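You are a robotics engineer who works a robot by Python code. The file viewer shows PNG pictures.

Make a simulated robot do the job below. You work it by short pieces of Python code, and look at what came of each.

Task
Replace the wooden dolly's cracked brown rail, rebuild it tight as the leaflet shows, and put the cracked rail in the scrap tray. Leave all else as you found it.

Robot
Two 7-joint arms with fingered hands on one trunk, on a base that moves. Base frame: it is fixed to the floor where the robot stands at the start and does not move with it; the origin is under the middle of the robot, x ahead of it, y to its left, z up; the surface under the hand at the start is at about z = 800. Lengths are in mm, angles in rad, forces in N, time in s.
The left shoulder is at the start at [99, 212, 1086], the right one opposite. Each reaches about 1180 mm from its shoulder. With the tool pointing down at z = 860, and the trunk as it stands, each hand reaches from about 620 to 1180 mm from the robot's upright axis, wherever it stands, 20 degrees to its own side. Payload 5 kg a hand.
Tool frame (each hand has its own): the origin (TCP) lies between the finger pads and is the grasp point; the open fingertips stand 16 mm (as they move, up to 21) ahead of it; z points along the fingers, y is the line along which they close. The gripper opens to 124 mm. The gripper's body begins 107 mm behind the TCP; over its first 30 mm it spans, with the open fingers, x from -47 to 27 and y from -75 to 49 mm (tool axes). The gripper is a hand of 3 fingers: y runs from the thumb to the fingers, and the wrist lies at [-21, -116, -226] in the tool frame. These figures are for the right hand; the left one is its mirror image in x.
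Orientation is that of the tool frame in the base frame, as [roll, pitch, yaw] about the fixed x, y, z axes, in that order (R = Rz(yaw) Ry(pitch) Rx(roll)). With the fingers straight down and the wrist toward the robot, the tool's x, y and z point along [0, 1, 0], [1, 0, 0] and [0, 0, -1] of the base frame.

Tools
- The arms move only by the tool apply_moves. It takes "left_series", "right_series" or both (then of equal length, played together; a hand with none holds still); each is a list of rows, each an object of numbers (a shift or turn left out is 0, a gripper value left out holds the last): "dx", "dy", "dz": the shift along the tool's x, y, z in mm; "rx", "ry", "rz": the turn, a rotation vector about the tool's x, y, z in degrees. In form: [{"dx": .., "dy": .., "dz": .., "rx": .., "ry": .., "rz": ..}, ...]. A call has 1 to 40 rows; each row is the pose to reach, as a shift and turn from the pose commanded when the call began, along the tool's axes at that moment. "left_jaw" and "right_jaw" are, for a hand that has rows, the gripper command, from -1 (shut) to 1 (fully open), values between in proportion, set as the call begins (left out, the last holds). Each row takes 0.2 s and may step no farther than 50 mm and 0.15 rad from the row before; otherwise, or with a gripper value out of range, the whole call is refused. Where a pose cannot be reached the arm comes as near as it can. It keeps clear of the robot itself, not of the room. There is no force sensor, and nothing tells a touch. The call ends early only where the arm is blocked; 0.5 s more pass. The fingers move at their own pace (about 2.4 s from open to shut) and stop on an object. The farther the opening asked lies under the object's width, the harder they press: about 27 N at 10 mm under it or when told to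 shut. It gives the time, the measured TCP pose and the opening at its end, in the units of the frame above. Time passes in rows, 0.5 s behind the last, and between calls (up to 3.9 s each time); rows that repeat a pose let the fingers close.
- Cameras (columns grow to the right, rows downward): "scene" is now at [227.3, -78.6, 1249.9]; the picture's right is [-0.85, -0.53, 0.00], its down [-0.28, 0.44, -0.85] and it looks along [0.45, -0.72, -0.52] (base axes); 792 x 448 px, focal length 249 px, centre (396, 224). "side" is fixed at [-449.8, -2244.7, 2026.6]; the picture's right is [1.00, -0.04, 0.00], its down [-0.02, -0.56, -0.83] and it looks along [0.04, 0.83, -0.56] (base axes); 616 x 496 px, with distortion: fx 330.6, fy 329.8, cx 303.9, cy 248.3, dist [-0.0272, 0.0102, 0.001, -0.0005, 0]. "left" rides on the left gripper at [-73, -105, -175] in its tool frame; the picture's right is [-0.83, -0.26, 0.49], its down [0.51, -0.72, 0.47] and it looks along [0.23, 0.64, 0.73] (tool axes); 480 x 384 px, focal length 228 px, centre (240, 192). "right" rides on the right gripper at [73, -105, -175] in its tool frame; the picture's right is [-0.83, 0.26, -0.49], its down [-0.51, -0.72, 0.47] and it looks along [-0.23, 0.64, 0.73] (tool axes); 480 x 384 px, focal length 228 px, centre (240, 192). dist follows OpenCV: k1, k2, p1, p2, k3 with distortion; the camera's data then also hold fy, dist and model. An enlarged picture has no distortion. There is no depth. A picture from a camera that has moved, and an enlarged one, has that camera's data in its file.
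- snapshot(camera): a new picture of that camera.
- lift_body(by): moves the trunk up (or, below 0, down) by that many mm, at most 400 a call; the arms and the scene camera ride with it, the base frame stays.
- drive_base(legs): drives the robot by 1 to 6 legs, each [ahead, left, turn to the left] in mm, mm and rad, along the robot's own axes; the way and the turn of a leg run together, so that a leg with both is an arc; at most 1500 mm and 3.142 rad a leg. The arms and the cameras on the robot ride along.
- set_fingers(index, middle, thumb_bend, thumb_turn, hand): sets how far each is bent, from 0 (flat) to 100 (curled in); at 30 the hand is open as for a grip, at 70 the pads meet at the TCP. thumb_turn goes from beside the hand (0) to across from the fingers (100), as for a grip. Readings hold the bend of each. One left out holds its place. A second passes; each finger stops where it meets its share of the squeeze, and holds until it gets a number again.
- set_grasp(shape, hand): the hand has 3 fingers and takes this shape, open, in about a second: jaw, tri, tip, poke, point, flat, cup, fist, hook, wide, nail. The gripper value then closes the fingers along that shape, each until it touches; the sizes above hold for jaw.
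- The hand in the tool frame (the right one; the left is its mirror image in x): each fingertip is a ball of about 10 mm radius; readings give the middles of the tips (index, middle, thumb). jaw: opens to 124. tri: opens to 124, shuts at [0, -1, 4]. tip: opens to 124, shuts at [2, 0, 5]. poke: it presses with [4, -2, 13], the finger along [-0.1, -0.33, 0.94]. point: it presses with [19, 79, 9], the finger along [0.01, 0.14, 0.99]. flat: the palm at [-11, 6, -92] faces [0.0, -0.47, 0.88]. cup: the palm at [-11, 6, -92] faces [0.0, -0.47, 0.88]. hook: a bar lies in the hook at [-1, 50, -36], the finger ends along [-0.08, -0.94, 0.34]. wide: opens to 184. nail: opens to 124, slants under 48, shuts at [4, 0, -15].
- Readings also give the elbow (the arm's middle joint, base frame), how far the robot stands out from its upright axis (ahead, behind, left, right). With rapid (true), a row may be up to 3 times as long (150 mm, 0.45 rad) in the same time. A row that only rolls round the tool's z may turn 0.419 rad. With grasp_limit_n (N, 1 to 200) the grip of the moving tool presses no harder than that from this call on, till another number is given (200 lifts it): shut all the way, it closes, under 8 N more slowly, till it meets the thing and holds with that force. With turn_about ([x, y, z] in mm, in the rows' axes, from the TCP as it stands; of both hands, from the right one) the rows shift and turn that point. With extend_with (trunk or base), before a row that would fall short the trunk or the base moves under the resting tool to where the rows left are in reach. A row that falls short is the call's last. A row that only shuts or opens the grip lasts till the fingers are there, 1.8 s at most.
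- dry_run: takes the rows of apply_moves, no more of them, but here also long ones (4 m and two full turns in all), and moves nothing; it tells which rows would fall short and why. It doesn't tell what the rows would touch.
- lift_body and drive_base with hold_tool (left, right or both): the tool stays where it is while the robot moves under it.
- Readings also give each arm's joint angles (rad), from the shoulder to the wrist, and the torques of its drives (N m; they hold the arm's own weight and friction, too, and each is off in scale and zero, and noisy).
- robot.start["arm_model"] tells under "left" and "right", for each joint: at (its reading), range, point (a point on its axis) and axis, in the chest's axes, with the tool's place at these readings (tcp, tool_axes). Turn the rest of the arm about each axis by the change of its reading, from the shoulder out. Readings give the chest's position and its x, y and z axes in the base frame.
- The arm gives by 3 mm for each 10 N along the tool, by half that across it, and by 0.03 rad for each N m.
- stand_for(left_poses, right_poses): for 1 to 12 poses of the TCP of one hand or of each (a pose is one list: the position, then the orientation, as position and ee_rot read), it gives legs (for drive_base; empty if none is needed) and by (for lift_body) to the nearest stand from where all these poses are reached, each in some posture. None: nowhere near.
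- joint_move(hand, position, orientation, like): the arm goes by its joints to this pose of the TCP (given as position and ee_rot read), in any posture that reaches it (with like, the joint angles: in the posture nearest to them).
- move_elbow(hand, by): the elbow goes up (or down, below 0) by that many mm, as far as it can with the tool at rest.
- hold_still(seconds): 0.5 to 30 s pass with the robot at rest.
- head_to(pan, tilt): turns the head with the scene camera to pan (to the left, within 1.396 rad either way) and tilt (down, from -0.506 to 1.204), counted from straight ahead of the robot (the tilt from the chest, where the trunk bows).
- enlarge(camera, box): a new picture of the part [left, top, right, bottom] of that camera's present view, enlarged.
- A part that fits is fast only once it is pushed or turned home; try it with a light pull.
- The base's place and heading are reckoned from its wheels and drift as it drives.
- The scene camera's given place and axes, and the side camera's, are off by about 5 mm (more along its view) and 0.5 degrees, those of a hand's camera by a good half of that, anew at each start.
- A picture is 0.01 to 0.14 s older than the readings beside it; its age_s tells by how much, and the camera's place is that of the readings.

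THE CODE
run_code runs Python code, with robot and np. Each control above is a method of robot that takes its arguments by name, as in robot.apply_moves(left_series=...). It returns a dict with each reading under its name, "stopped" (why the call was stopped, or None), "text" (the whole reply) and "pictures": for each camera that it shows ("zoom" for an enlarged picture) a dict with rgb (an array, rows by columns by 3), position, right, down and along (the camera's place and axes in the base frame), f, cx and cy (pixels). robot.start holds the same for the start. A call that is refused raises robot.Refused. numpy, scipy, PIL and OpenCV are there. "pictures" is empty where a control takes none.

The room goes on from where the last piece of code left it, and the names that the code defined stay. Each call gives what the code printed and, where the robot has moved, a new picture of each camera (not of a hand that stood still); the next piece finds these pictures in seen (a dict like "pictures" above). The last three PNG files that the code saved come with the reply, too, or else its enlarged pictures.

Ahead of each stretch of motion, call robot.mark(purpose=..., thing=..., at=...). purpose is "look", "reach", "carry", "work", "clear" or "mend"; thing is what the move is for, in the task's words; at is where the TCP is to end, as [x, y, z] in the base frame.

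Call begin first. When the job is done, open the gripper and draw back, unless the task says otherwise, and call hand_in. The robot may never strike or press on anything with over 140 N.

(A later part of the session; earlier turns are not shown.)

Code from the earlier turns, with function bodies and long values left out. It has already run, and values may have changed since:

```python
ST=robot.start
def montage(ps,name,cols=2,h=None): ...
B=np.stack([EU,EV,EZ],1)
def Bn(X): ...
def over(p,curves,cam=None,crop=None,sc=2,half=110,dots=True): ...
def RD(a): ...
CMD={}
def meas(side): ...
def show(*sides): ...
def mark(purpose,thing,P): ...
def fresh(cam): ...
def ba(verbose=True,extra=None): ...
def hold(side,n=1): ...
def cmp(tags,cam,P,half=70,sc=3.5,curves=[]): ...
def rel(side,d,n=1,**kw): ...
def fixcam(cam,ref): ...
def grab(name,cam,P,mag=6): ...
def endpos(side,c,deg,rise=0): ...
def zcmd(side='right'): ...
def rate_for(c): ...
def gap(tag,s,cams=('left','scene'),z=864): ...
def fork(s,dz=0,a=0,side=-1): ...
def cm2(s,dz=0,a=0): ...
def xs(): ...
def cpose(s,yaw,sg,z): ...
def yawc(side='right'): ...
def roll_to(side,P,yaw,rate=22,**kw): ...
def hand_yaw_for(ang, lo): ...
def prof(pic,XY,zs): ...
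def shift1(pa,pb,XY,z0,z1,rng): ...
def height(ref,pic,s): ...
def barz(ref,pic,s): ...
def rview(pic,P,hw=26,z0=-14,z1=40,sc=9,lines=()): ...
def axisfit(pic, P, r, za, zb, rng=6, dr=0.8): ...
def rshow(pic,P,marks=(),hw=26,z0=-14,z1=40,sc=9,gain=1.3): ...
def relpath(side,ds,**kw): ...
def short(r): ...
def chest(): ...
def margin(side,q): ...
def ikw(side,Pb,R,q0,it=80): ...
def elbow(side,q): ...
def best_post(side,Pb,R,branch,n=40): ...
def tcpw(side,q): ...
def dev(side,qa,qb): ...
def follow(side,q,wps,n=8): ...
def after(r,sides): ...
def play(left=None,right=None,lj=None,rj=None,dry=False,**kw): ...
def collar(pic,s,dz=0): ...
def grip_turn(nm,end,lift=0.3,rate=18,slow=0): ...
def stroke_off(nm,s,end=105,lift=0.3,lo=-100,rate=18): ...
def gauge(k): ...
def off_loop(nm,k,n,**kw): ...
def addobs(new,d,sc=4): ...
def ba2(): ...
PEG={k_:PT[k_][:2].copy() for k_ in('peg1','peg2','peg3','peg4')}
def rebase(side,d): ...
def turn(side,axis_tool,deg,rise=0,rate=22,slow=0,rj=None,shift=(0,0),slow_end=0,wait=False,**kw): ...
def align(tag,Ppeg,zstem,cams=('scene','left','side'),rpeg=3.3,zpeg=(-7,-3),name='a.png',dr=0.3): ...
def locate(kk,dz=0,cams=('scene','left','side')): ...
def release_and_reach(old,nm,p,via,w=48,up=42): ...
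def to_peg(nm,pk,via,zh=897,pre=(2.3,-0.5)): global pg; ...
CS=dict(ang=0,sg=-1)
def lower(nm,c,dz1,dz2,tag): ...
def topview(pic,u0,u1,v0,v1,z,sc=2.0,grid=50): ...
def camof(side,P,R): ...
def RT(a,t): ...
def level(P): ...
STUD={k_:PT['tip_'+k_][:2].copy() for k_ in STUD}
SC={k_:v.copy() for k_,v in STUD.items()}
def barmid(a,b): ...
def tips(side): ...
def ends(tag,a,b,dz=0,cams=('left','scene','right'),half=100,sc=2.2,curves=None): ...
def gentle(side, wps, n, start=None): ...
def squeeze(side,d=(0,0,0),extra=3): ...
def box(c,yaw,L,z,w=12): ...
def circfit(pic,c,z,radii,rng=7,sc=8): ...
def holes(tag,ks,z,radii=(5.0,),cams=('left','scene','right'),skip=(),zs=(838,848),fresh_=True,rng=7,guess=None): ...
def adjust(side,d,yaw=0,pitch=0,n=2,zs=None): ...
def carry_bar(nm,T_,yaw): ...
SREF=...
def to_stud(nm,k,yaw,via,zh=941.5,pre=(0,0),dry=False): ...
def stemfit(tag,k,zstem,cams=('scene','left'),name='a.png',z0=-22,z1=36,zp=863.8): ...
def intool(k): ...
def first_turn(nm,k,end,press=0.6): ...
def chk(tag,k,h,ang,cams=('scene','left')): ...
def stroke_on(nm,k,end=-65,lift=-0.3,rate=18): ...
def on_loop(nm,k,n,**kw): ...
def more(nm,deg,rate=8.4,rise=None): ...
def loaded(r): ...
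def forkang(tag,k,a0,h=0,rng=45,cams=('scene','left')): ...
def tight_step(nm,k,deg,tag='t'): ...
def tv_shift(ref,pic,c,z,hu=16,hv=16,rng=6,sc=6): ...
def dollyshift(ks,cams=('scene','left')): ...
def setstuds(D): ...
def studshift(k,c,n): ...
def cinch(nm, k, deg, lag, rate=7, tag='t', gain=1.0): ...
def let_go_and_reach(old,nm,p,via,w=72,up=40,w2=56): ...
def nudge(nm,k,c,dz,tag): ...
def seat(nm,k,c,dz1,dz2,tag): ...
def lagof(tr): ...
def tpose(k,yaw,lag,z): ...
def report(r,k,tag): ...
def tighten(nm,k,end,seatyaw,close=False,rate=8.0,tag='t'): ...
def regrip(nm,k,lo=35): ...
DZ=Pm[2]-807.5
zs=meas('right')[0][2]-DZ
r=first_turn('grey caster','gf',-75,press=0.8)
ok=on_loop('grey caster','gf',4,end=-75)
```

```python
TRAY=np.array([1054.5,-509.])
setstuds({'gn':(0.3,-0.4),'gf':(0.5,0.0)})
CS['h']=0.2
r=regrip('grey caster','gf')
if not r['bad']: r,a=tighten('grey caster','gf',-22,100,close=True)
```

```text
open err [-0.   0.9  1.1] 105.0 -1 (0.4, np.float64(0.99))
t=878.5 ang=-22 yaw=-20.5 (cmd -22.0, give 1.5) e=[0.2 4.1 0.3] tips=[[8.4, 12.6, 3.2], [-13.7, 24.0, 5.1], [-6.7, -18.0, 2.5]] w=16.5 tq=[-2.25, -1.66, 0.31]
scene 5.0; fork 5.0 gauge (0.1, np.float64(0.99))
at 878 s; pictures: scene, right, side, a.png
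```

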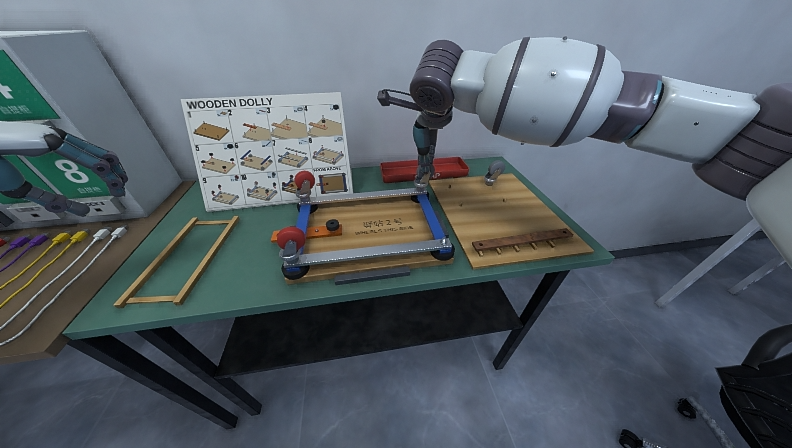

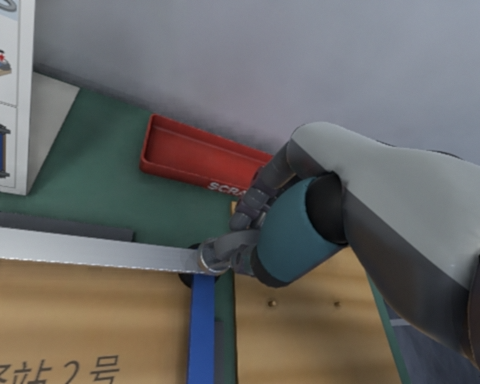

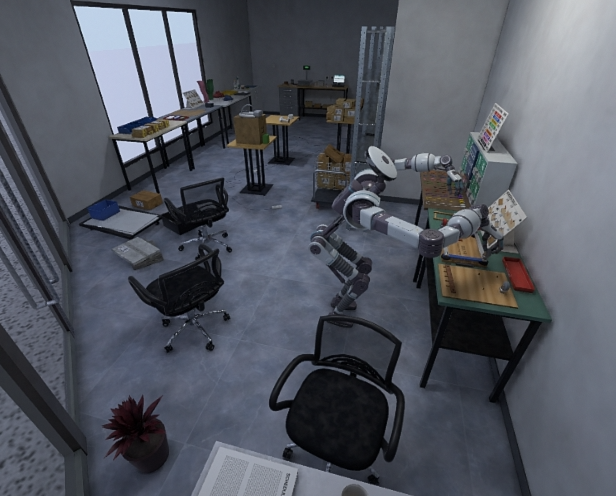

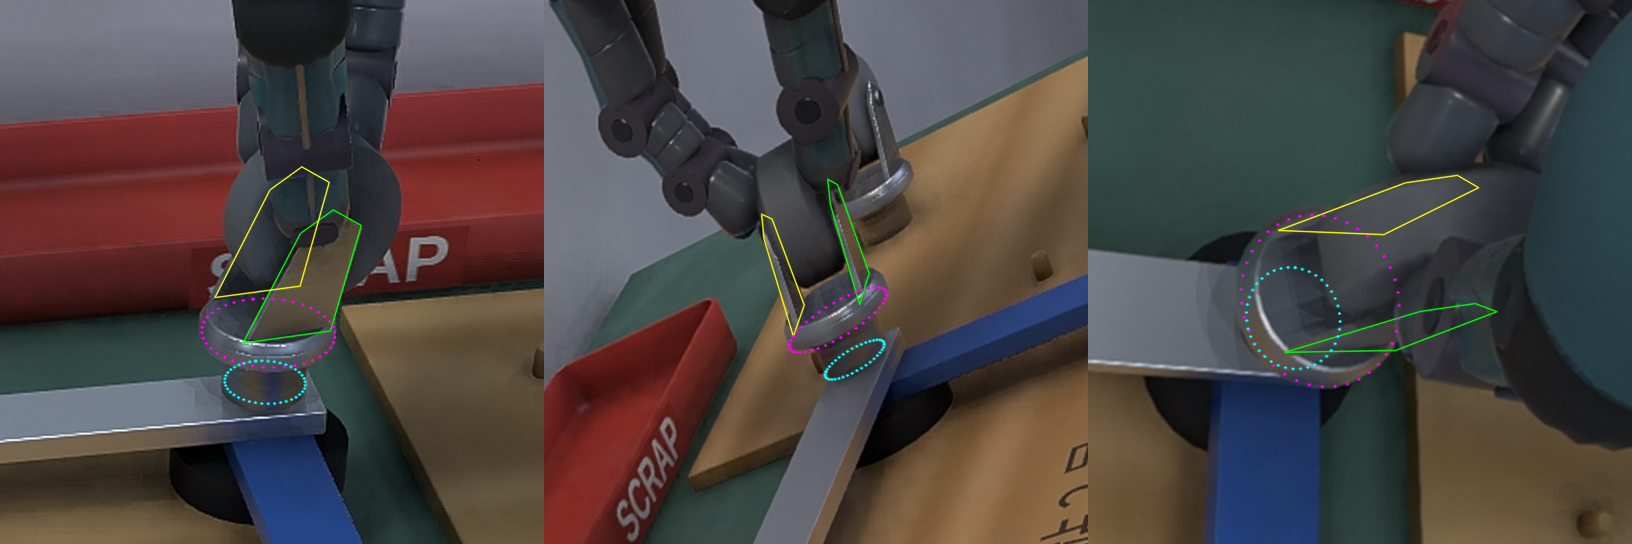

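```python
r,a=tighten('grey caster','gf',-56,100,rate=6,tag='t2')
```

```text
t=880.4 ang=-56 yaw=-54.1 (cmd -56.0, give 1.9) e=[1.  1.2 2.2] tips=[[9.3, 11.9, 2.8], [-16.5, 26.3, 4.1], [-7.1, -19.0, 3.1]] w=16.8 tq=[-0.89, -0.99, 0.62]
scene -4.000000000000007; fork -4.000000000000007 gauge (0.2, np.float64(1.0))
at 880 s; pictures: scene, right, side, a.png
```

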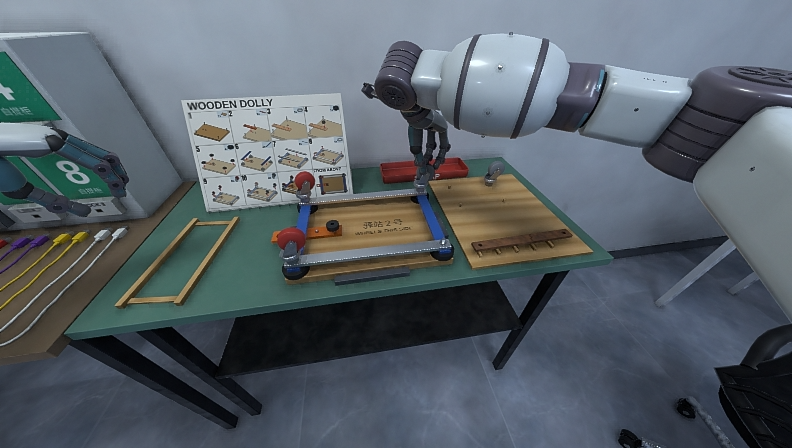

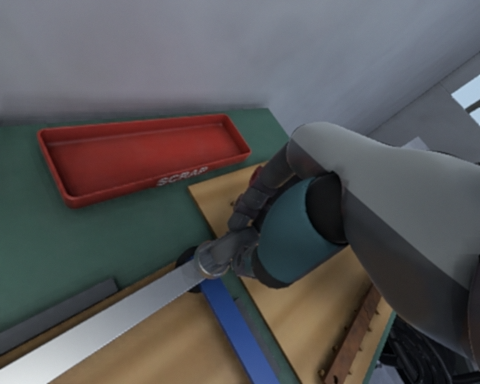

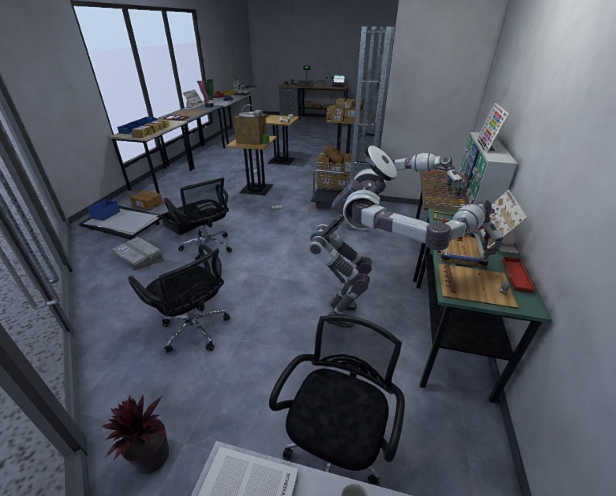

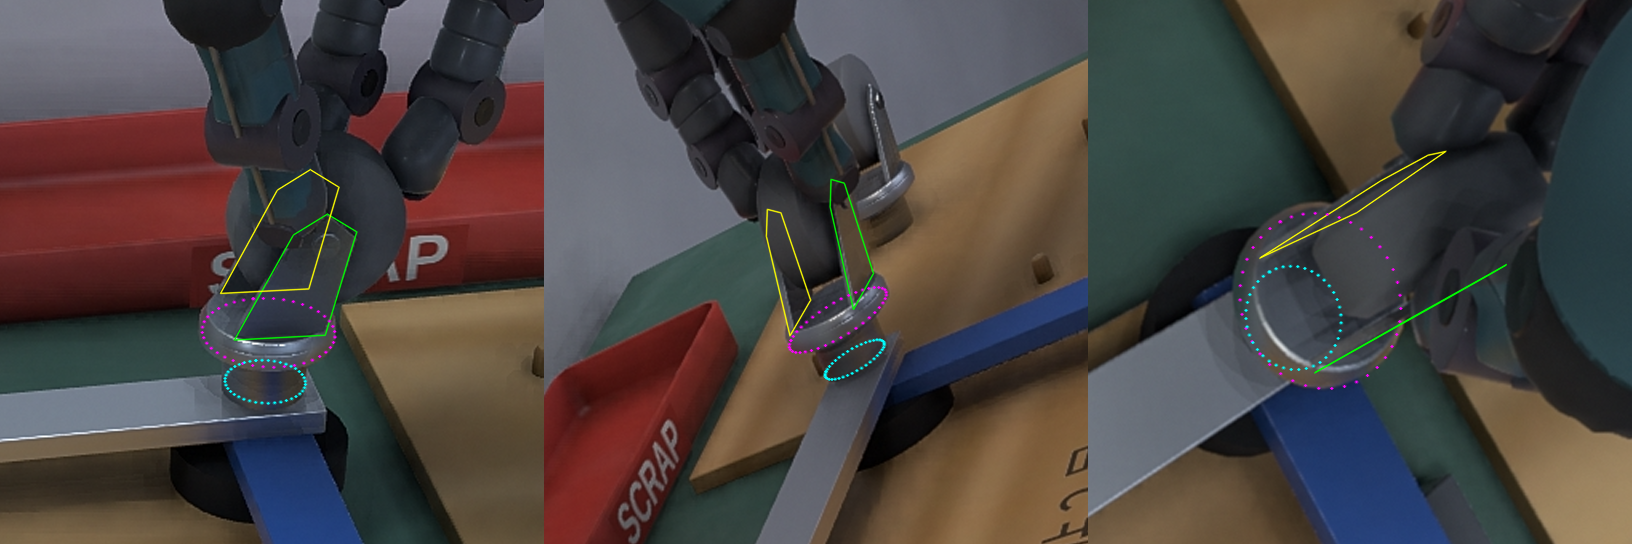

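```python
p=cpose(PEG['peg4']+[0.8,0],0,-1,882);CS['sg']=-1
r=let_go_and_reach('grey caster','second grey caster',p,[((885,-530,975),RD(-40)),((928,-670,950),RD(-6))])
for c in('scene','left'): grab('t_'+c,c,[*SC['gf'],890],6)
a=forkang('t','gf',-10,rng=25);print(a,gauge('gf'))
o=dollyshift(('gn',),cams=('scene',))
T=[over('t_'+c,cm2(SC['gf'],-0.8,a),crop=[*SC['gf'],890],half=170,sc=1.3) for c in('scene','left')]
for c in('scene','right'):
    grab('pk_'+c,c,[*PEG['peg4'],855],6 if c=='scene' else 3);T.append(over('pk_'+c,cm2(PEG['peg4'],-44.6,0),crop=[*PEG['peg4'],855],half=170,sc=1.3))
montage(T,'a.png',4)
```

```text
14 rows: every row is in reach
right fingertips at the last pose, as now bent (base frame): [[708.0, -938.0, 879.0], [716.0, -966.0, 877.0], [674.0, -945.0, 879.0]]
right t=885.7 P=[ 936.5 -708.4  881.8] yaw=0.1 err=[ 2.1 -3.5 -0.2] rerr(mrad)=[2.  2.6 2.2] w=55.9 stop=None
[2.227, 0.995, -1.569, 1.401, 1.306, -1.011, 0.473] [136.1, -946.3, 1095.2]
scene 0.0; left -9.0; -7.0 (0.2, np.float64(1.0))
gn scene [ 0.5 -0.3] 0.92
at 886 s; pictures: scene, right, side, a.png
```

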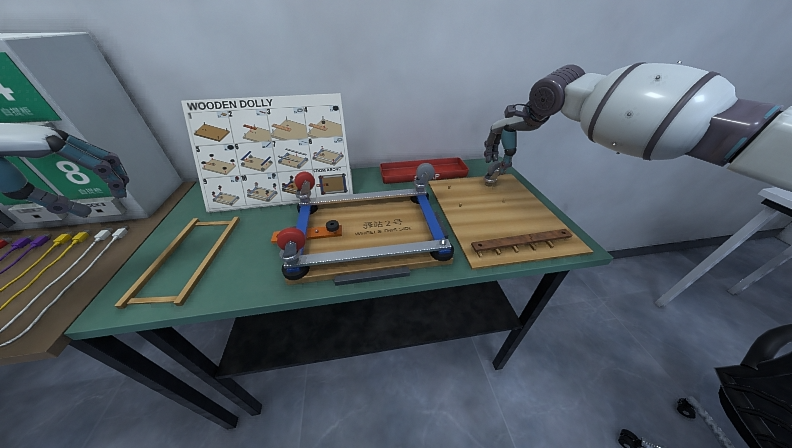

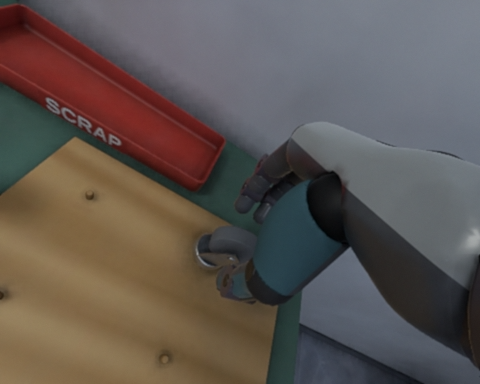

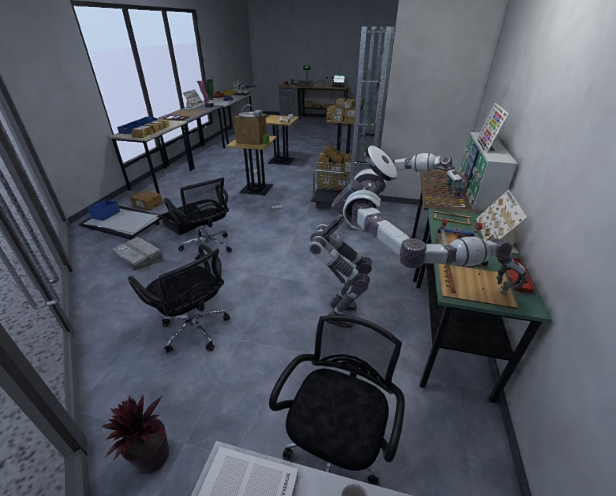

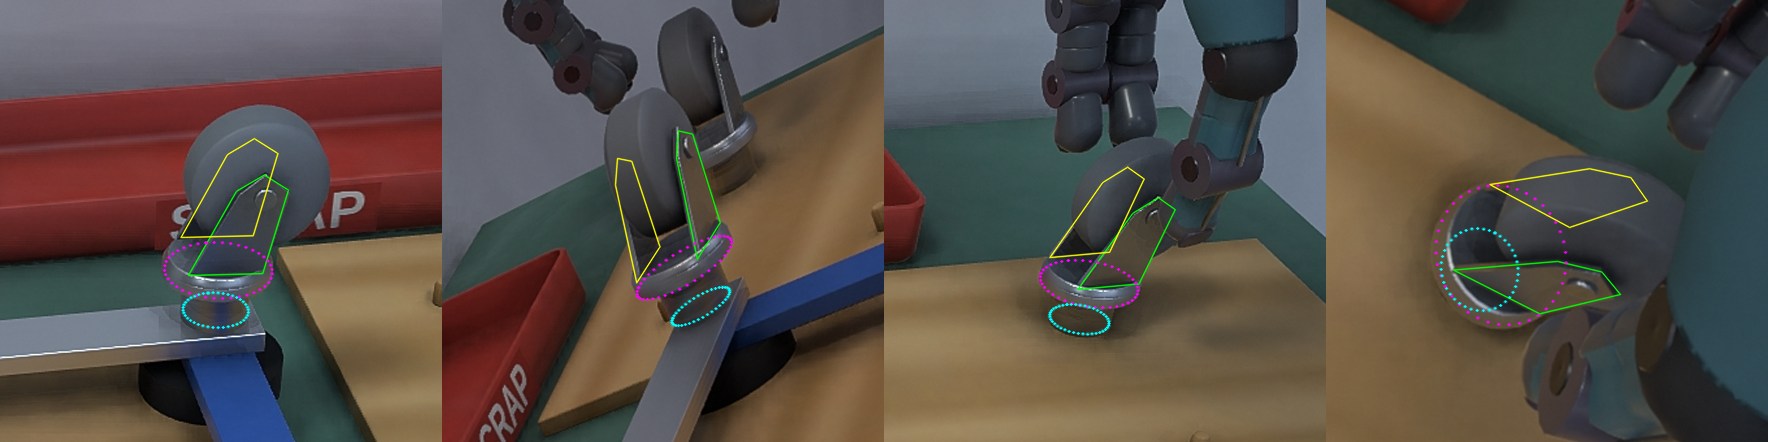

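```python
mark('reach','second grey caster',Bn(CMD['right'][0])+[-1.2,2.5,0])
r=squeeze('right',(-1.2,2.5,0),extra=3)
Pm=meas('right')[0];DZ=Pm[2]-807.5;print(DZ)
if 11<r['right_gripper_width']<18:
    via=[((915,-690,955),RD(10)),((780,-575,975),RD(55)),((678,-465,970),RD(97))]
    it=np.array([PEG['peg4'][1]-Pm[1]+1.3,PEG['peg4'][0]-Pm[0]-2.8]);print('expected in tool',it)
    off=(B.T@RD(105)@np.r_[np.array([6.8,0])-it,0])[:2]-[0.7,0];print(off)
    d=to_stud('second grey caster','gn',105,via,pre=off,zh=866.5+DZ,dry=True)
    if not short(d):
        r=to_stud('second grey caster','gn',105,via,pre=off,zh=866.5+DZ)
        zs=meas('right')[0][2]-DZ;print(zs)
        d=stemfit('gnA','gn',zs)
```

```text
right t=888.6 P=[ 934.8 -702.9  881.4] yaw=0.1 err=[ 1.7 -0.6 -0.6] rerr(mrad)=[1.  2.6 2.2] w=15.9 stop=None
[[8.2, 16.2, 3.8], [-15.1, 16.0, 4.5], [-0.7, -17.3, 2.9]]
73.89999999999998
expected in tool [ 6.2 -4.1]
[-2.4  3.8]
21 rows: every row is in reach
right fingertips at the last pose, as now bent (base frame): [[496.0, -599.0, 937.0], [519.0, -599.0, 936.0], [503.0, -633.0, 938.0]]
right t=893.3 P=[ 657.1 -444.7  938.9] yaw=104.9 err=[-0.6  0.3 -1.5] rerr(mrad)=[ 0.8 -0.8 -1.4] w=15.4 stop=None
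[2.164, 0.984, -1.36, 1.873, 2.131, -1.365, -0.96] [142.1, -942.0, 1087.4] [[8.2, 16.2, 3.8], [-15.1, 16.0, 4.5], [-0.7, -17.3, 2.9]]
865.0
scene stud -0.35 (dz 0.3 q 0.63) stem -3.50 (r 12.4) collar -0.20 diff -3.15 [-0.4, -0.92]
left stud 0.10 (dz 1.5 q 0.84) stem 2.20 (r 12.3) collar 2.20 diff 2.10 [-1.0, -0.09]
stem minus stud (u,v): [-2.52, 4.54] collar: [-2.18, 0.79]
at 893 s; pictures: scene, right, side, a.png
```

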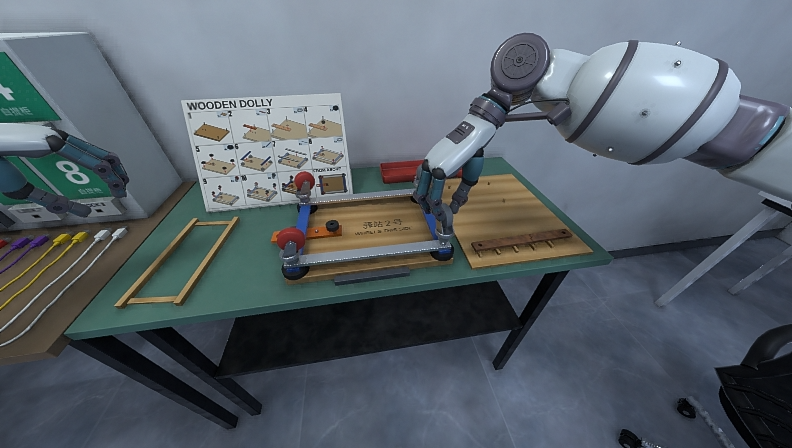

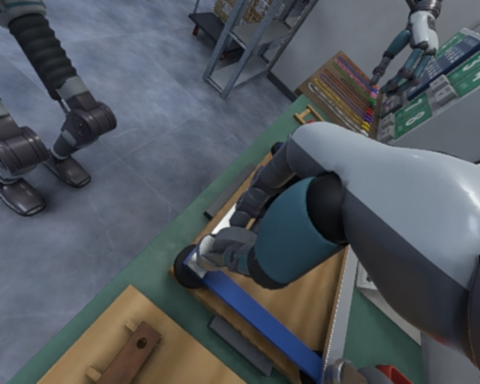

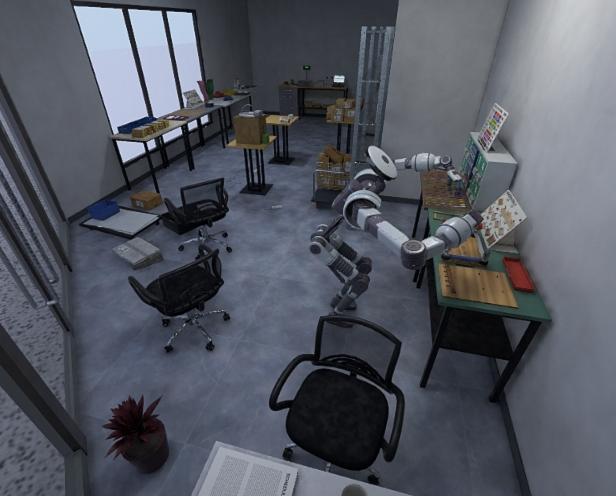

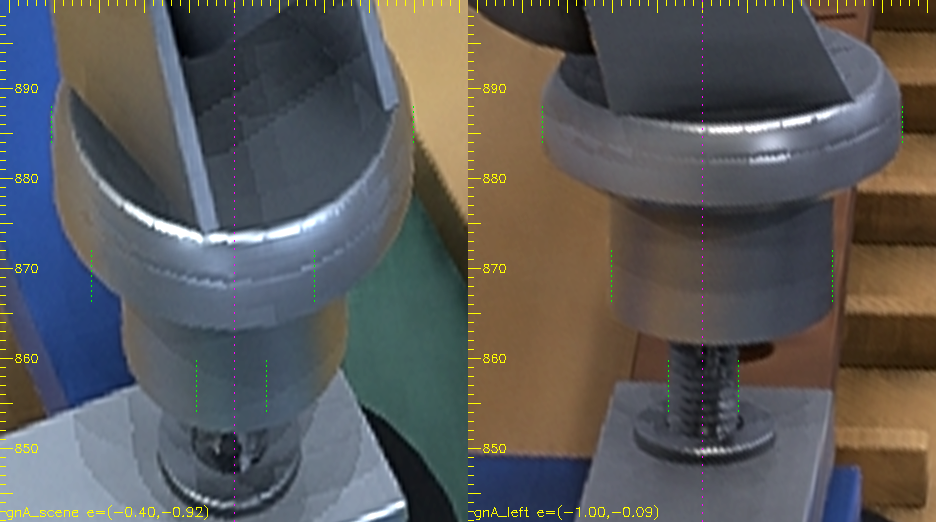

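```python
def stemfit(tag,k,zstem,cams=('scene','left'),name='a.png',z0=-22,z1=36,zp=863.8):
    T=[];A=[];b=[];b3=[];P=np.array([*STUD[k],zp],float)
    for c in cams:
        n=tag+'_'+c;grab(n,c,P+[0,0,12],6);za,zb=(-3.5,0.5) if c=='scene' else (1,7)
        c2,r2,e=axisfit(n,P,12.3,zstem+za,zstem+zb,dr=.25);c3,r3,_=axisfit(n,P,19.8,zstem+19,zstem+23,dr=.3)
        sx,sz,q=studshift(k,c,n);c1=SREF.get((k,c),0.)+sx
        print(c,'stud %.2f (dz %.1f q %.2f) stem %.2f (r %.1f) collar %.2f diff %.2f'%(c1,sz,q,c2,r2,c3,c2-c1),e.round(2).tolist())
        T.append(rshow(n,P,[(c1,3.9,zp-10,zp-4),(c2,r2,zstem+za,zstem+zb),(c3,r3,zstem+19,zstem+23)],z0=z0,z1=z1))
        A.append(e);b.append(c2-c1);b3.append(c3-c1)
    d=np.linalg.lstsq(np.array(A),np.array(b),rcond=None)[0];d3=np.linalg.lstsq(np.array(A),np.array(b3),rcond=None)[0]
    print('stem minus stud (u,v):',np.round(d,2).tolist(),'collar:',np.round(d3,2).tolist())
    montage(T,name,len(T));return d
d=nudge('second grey caster','gn',(2.1,-0.4),0,'gnB')
```

```text
right t=893.8 P=[ 660.5 -445.   940.2] yaw=104.9 err=[ 0.7  0.4 -0.2] rerr(mrad)=[ 0.8 -0.8 -1.4] w=15.1 stop=None
866.3000000000001
scene stud -0.35 (dz 0.3 q 0.79) stem -1.35 (r 12.3) collar -1.50 diff -1.00 [-0.4, -0.92]
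left stud 0.20 (dz 1.9 q 0.87) stem -0.95 (r 12.3) collar -0.90 diff -1.15 [-1.0, -0.09]
stem minus stud (u,v): [1.1, 0.61] collar: [1.03, 0.8]
at 894 s; pictures: scene, side, a.png
```

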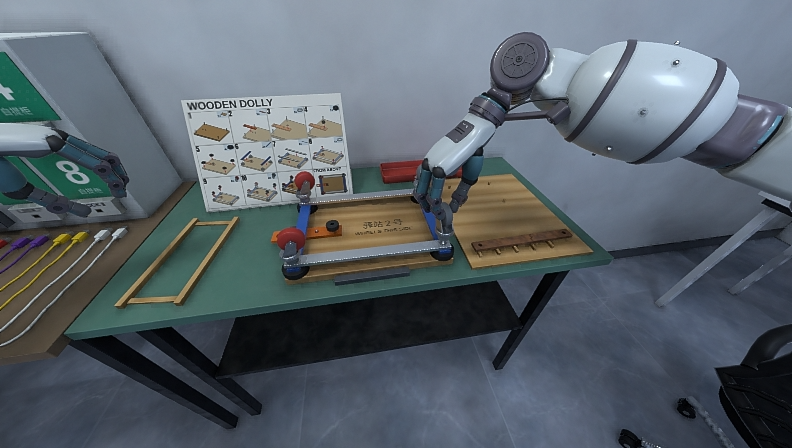

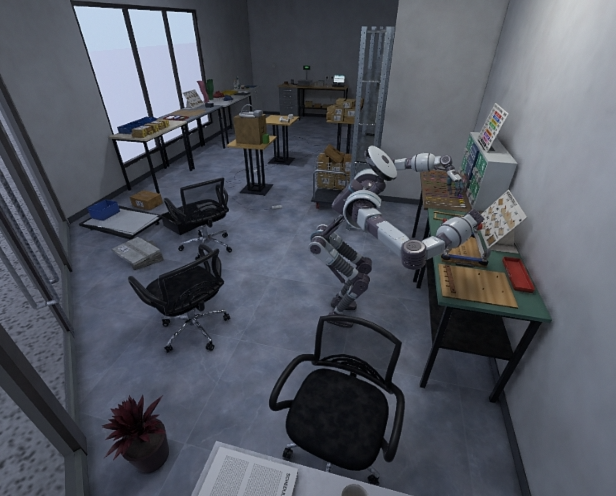

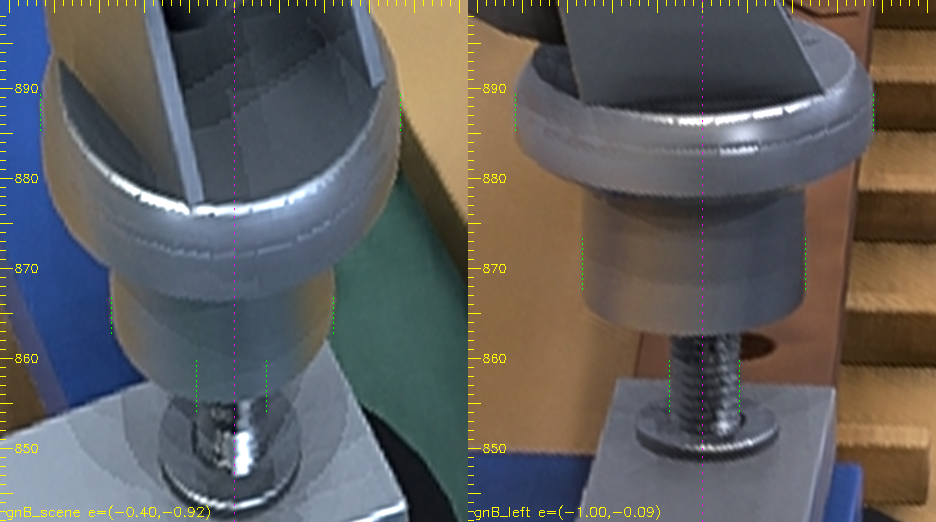

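```python
h=seat('second grey caster','gn',(-0.7,-0.5),5.5,5.3,'gnC')
```

```text
right t=894.7 P=[ 658.9 -444.4  935.8] yaw=104.9 err=[-0.2  1.4  0.9] rerr(mrad)=[ 2.8 -0.3 -1.4] w=14.3 stop=None
right t=895.4 P=[ 659.4 -446.7  931.3] yaw=104.9 err=[ 0.3 -0.8  1.7] rerr(mrad)=[11.3 -1.1 -2.4] w=12.6 stop=None
[[7.5, 14.1, 3.8], [-14.9, 14.7, 5.6], [0.2, -16.4, 2.5]]
stem bottom by arm 857.4
scene stud -0.35 (dz 0.3 q 0.43) stem -0.15 (r 12.2) collar -0.20 diff 0.20 [-0.4, -0.92]
left stud -0.20 (dz 1.3 q 0.67) stem -0.05 (r 12.2) collar -0.00 diff 0.15 [-1.0, -0.09]
stem minus stud (u,v): [-0.14, -0.16] collar: [-0.19, -0.08]
gauge (5.7, np.float64(0.99)) in tool [ 6.6 -3.1]
at 895 s; pictures: scene, right, side, a.png
```

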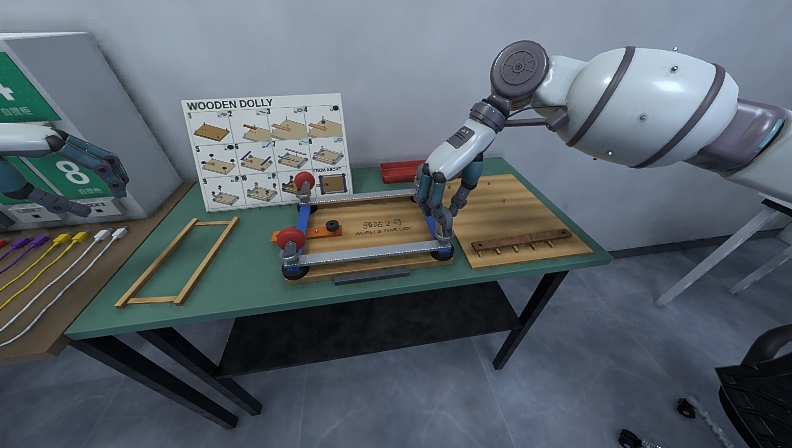

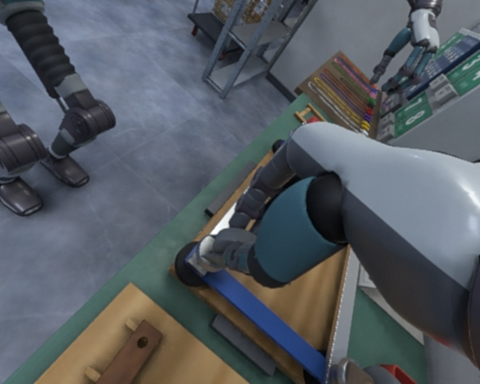

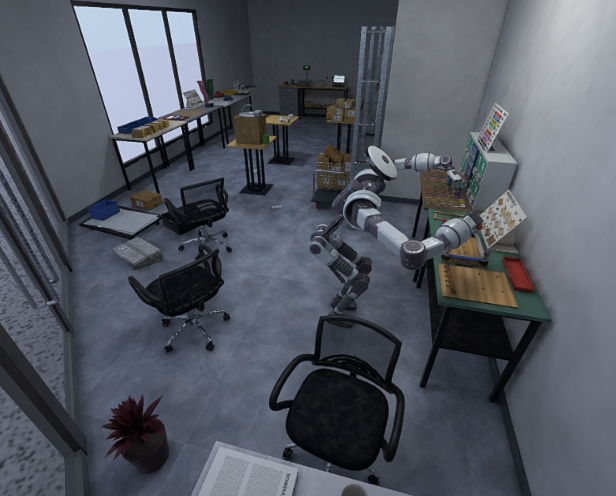

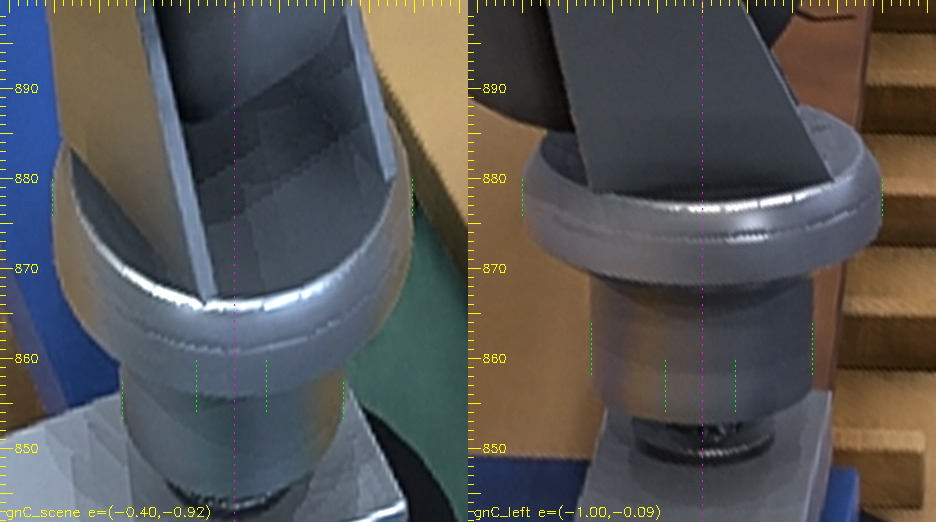

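```python
CS['ang']=1440+105.;CS['sg']=-1
r=first_turn('second grey caster','gn',-75,press=0.5)
CS['h']=4.8
if not r['bad']:
    ok=on_loop('second grey caster','gn',3,end=-75)
print(ST['right_joint angles'])
chk('t','gn',CS['h'],CS['ang'])
```

```text
right t=898.6 P=[ 650.6 -455.3  930.9] yaw=-75.2 err=[ 2.2 -0.5  2.4] rerr(mrad)=[  4.2 -13.4  -2.8] w=11.9 stop=None
[[8.3, 12.2, 3.1], [-15.3, 15.9, 4.5], [-2.3, -19.0, 3.7]] [37.86, -2.92, 15.95, -5.81, -0.63, -1.87, 0.1] [2.646, 0.688, -1.922, 2.14, 1.522, -1.916, 2.648]
ang 1365.0 gauge (5.0, np.float64(0.99))
   open err [ 0.3 -0.6  1.8] 105.1 gauge (5.1, np.float64(0.99)) | t=910.7 ang=1185 sg=1 yaw=-75.3 e_end=[1.8 0.9 1.2] tips y=15.2,18.0,-17.6 q2=0.654 elbow z=1245.1
   height 4.5 (expected 4.2) match 0.99 w 14.6 [-1.11, -2.07, 0.08]
   open err [0.7 0.1 1.2] 105.1 gauge (4.5, np.float64(0.99)) | t=921.2 ang=1005 sg=-1 yaw=-74.8 e_end=[1.8 0.9 1.2] tips y=17.0,20.5,-17.4 q2=0.679 elbow z=1247.6
   height 3.9 (expected 3.5) match 0.99 w 16.7 [-0.65, -2.59, 0.08]
   open err [ 0.8 -1.1  0.6] 105.1 gauge (3.9, np.float64(0.99)) | t=933.2 ang=825 sg=1 yaw=-75.2 e_end=[0.9 1.5 1.1] tips y=15.0,17.3,-18.7 q2=0.654 elbow z=1243.5
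   height 3.2 (expected 2.9) match 0.99 w 14.8 [-0.95, -2.77, 0.0]
[2.642, 0.654, -1.927, 2.079, 1.524, -1.908, 2.62]
at 933 s; pictures: scene, right, side, a.png
```

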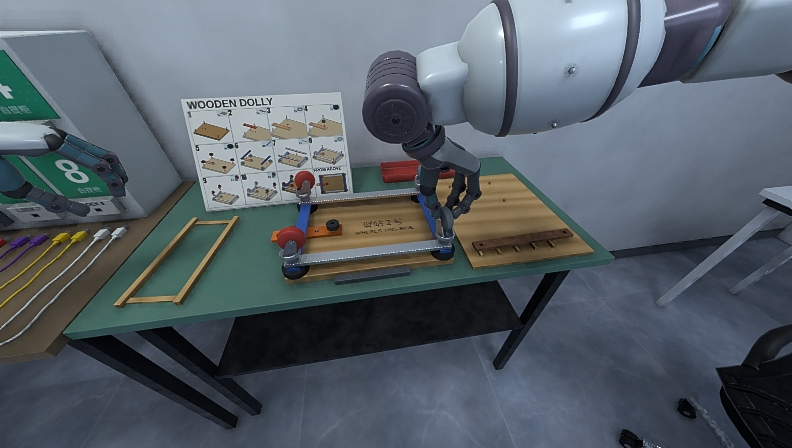

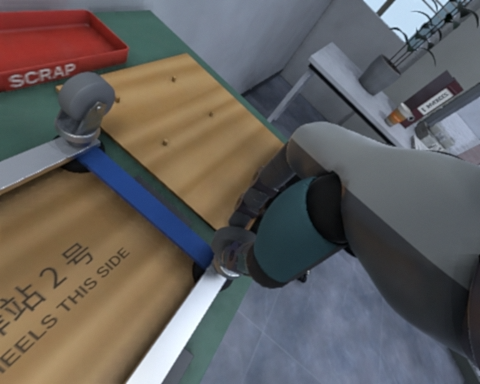

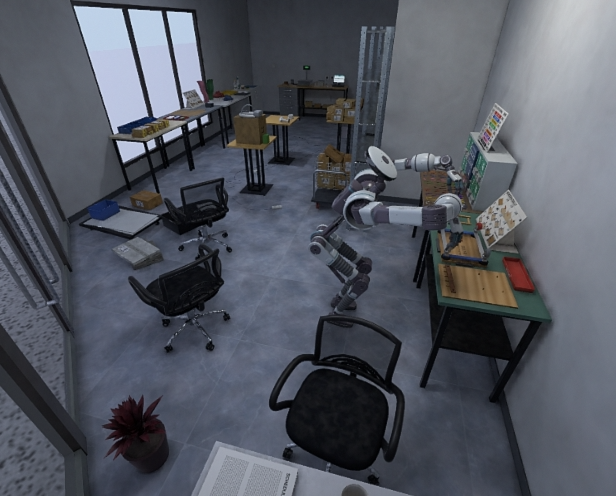

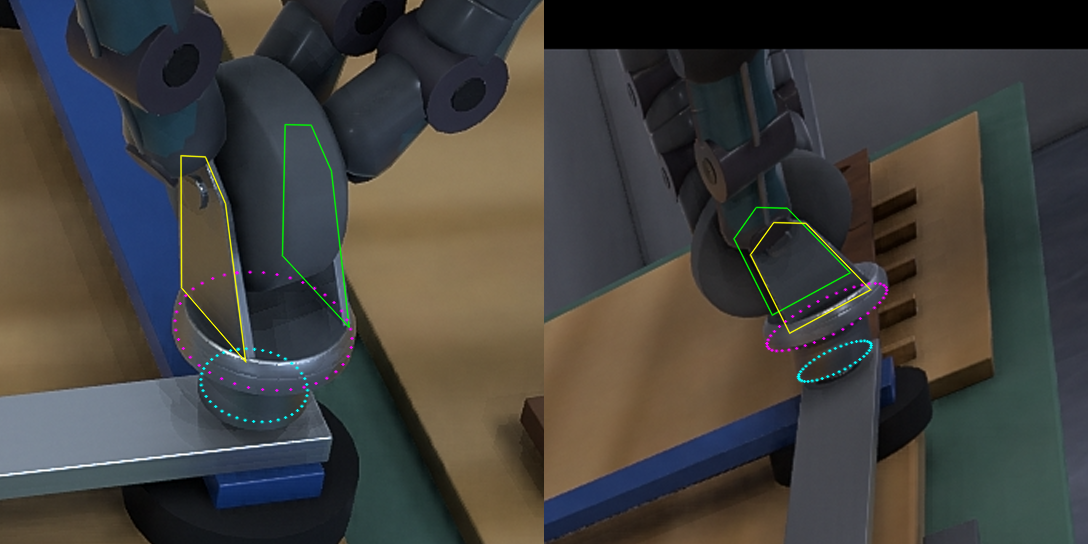

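```python
CS['h']=3.0
ok=on_loop('second grey caster','gn',4,end=-75)
print(ok,ST['right_fingertips'])
chk('t','gn',CS['h'],CS['ang'])
```

```text
open err [ 0.6  0.1 -0.9] 104.9 gauge (3.4, np.float64(0.99)) | t=943.7 ang=645 sg=-1 yaw=-75.1 e_end=[2.5 1.9 0.3] tips y=15.8,17.7,-16.3 q2=0.679 elbow z=1245.7
   height 2.8 (expected 2.4) match 0.98 w 13.6 [-0.43, -2.28, 0.09]
   open err [1.  0.6 0.7] 105.1 gauge (2.6, np.float64(0.99)) | t=955.8 ang=465 sg=1 yaw=-75.3 e_end=[ 1.9 -0.5  0.5] tips y=15.3,14.9,-19.4 q2=0.66 elbow z=1241.1
   height 2.1 (expected 1.8) match 0.99 w 12.6 [0.28, -2.21, -0.26]
   open err [0.7 0.3 0.2] 105.0 gauge (2.1, np.float64(0.99)) | t=966.1 ang=285 sg=-1 yaw=-75.2 e_end=[ 2.3  0.3 -0. ] tips y=15.4,15.4,-18.7 q2=0.681 elbow z=1244.5
   height 1.5 (expected 1.1) match 0.99 w 15.1 [-0.67, -3.04, 0.0]
   open err [ 0.7 -0.2 -1.5] 104.9 gauge (1.5, np.float64(0.98)) | t=978.5 ang=105 sg=1 yaw=-75.1 e_end=[1.5 0.8 0. ] tips y=17.2,18.5,-17.8 q2=0.658 elbow z=1241.7
   height 0.9 (expected 0.5) match 0.98 w 14.3 [-1.54, -2.77, 0.25]
True [[9.1, 17.2, 4.7], [-15.3, 18.5, 3.9], [-0.2, -17.8, 2.4]]
at 978 s; pictures: scene, side, a.png
```

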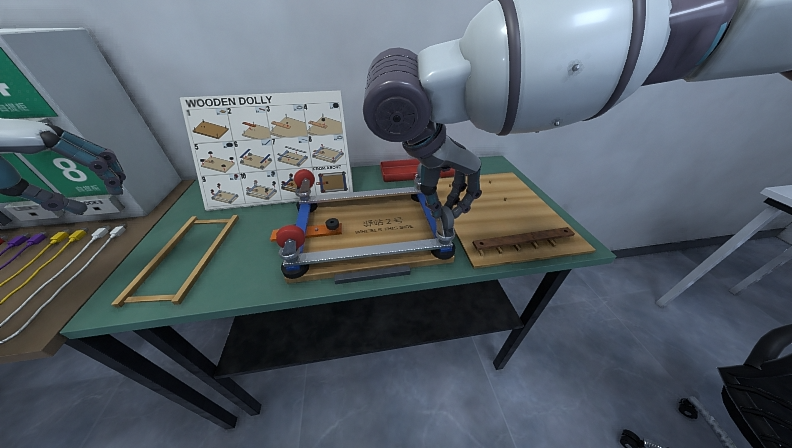

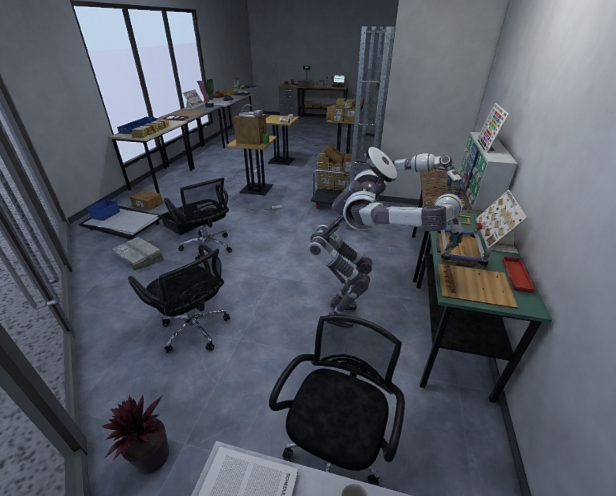

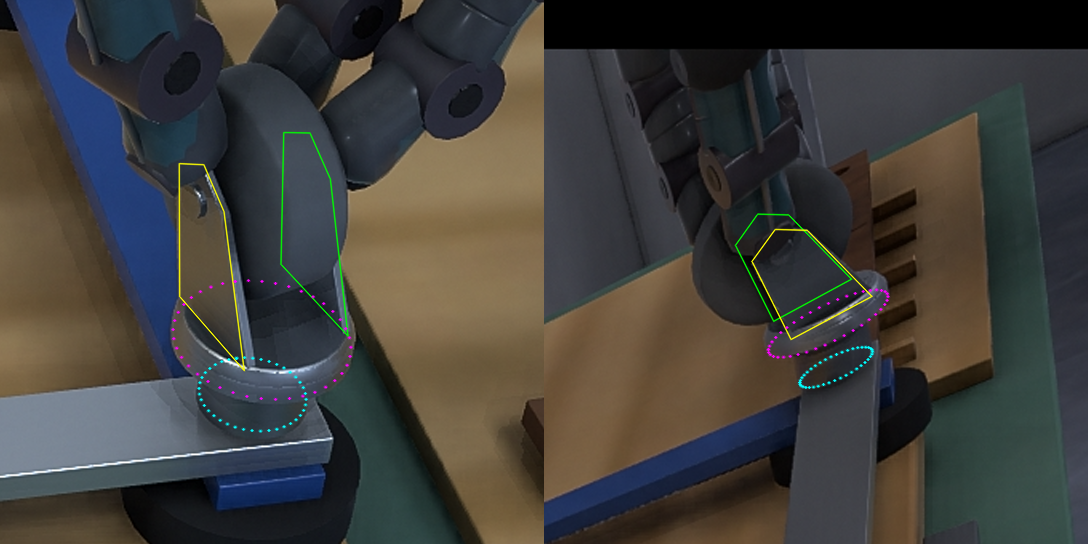

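```python
CS['h']=0.3
r=regrip('second grey caster','gn')
if not r['bad']: r,a=tighten('second grey caster','gn',-24,102,close=True)
```

```text
open err [1.2 0.2 0.7] 105.0 -1 (1.0, np.float64(0.99))
t=990.0 ang=-24 yaw=-22.0 (cmd -24.0, give 2.0) e=[ 0.3  5.3 -0.1] tips=[[9.4, 11.4, 2.7], [-13.8, 23.2, 6.2], [-7.0, -19.4, 2.4]] w=14.9 tq=[-0.99, -3.28, 0.53]
scene 2.0; fork 2.0 gauge (0.7, np.float64(0.99))
at 990 s; pictures: scene, right, side, a.png
```

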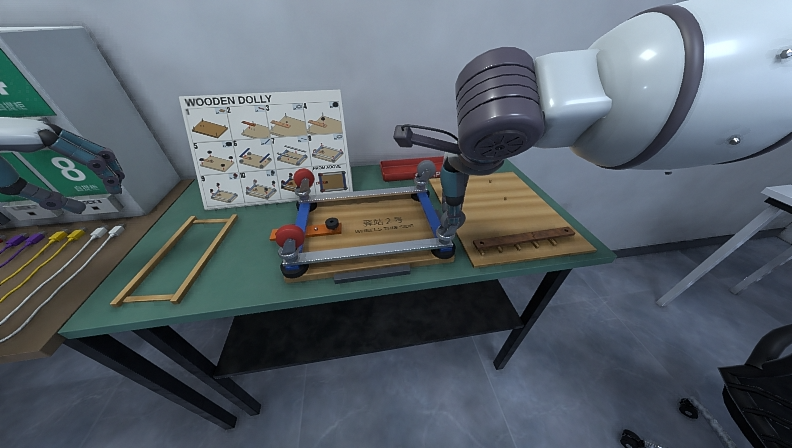

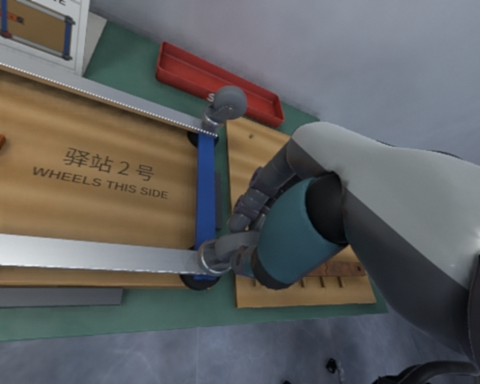

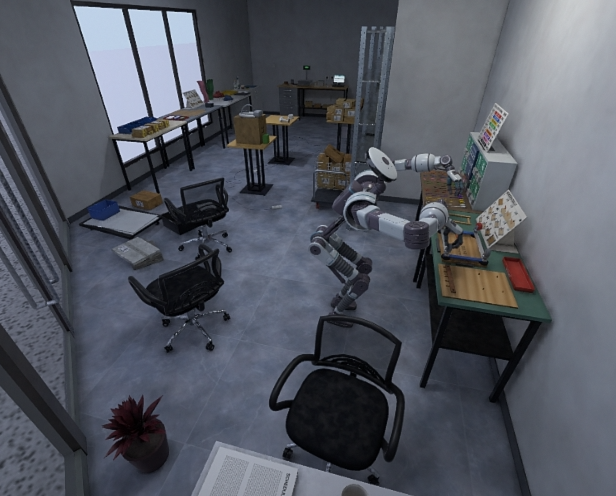

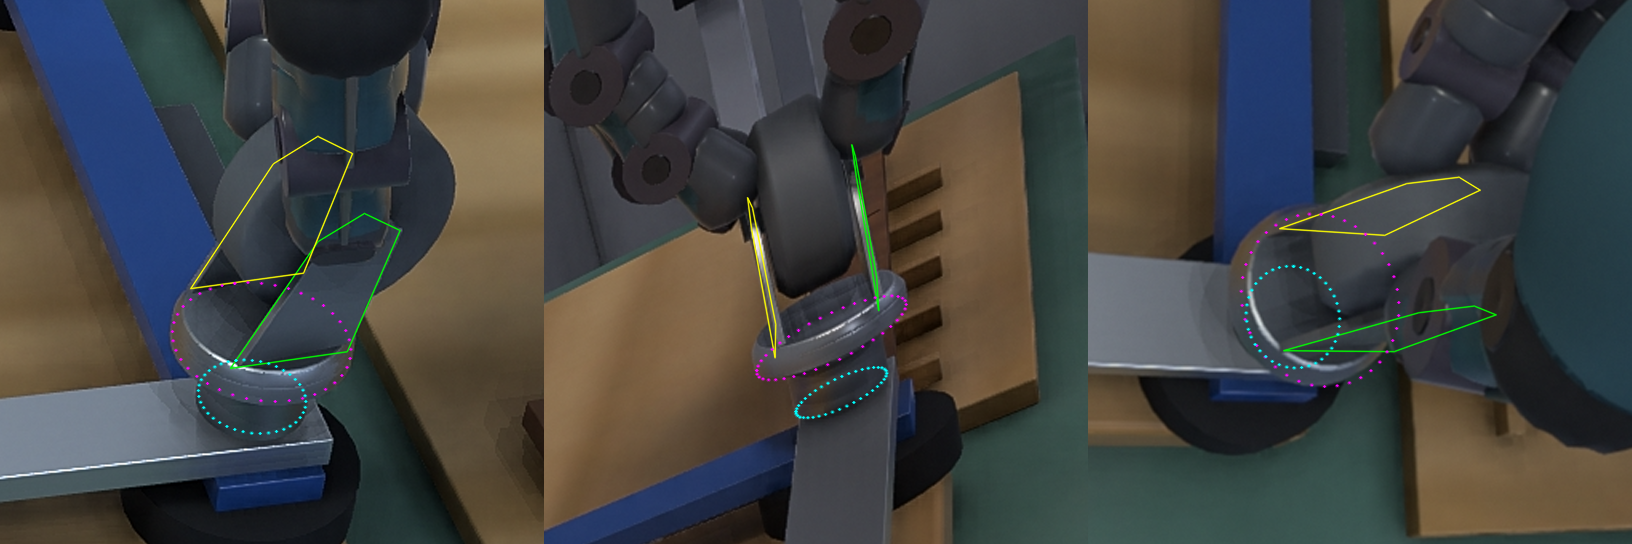

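```python
r,a=tighten('second grey caster','gn',-60,102,rate=6,tag='t2')
```

```text
t=992.0 ang=-60 yaw=-58.2 (cmd -60.0, give 1.8) e=[1.8 1.7 1.4] tips=[[10.2, 12.0, 2.5], [-17.2, 25.7, 7.0], [-9.5, -18.6, 3.0]] w=15.2 tq=[1.43, -1.55, 0.4]
scene -4.000000000000014; fork -4.000000000000014 gauge (0.8, np.float64(0.99))
at 992 s; pictures: scene, right, side, a.png
```

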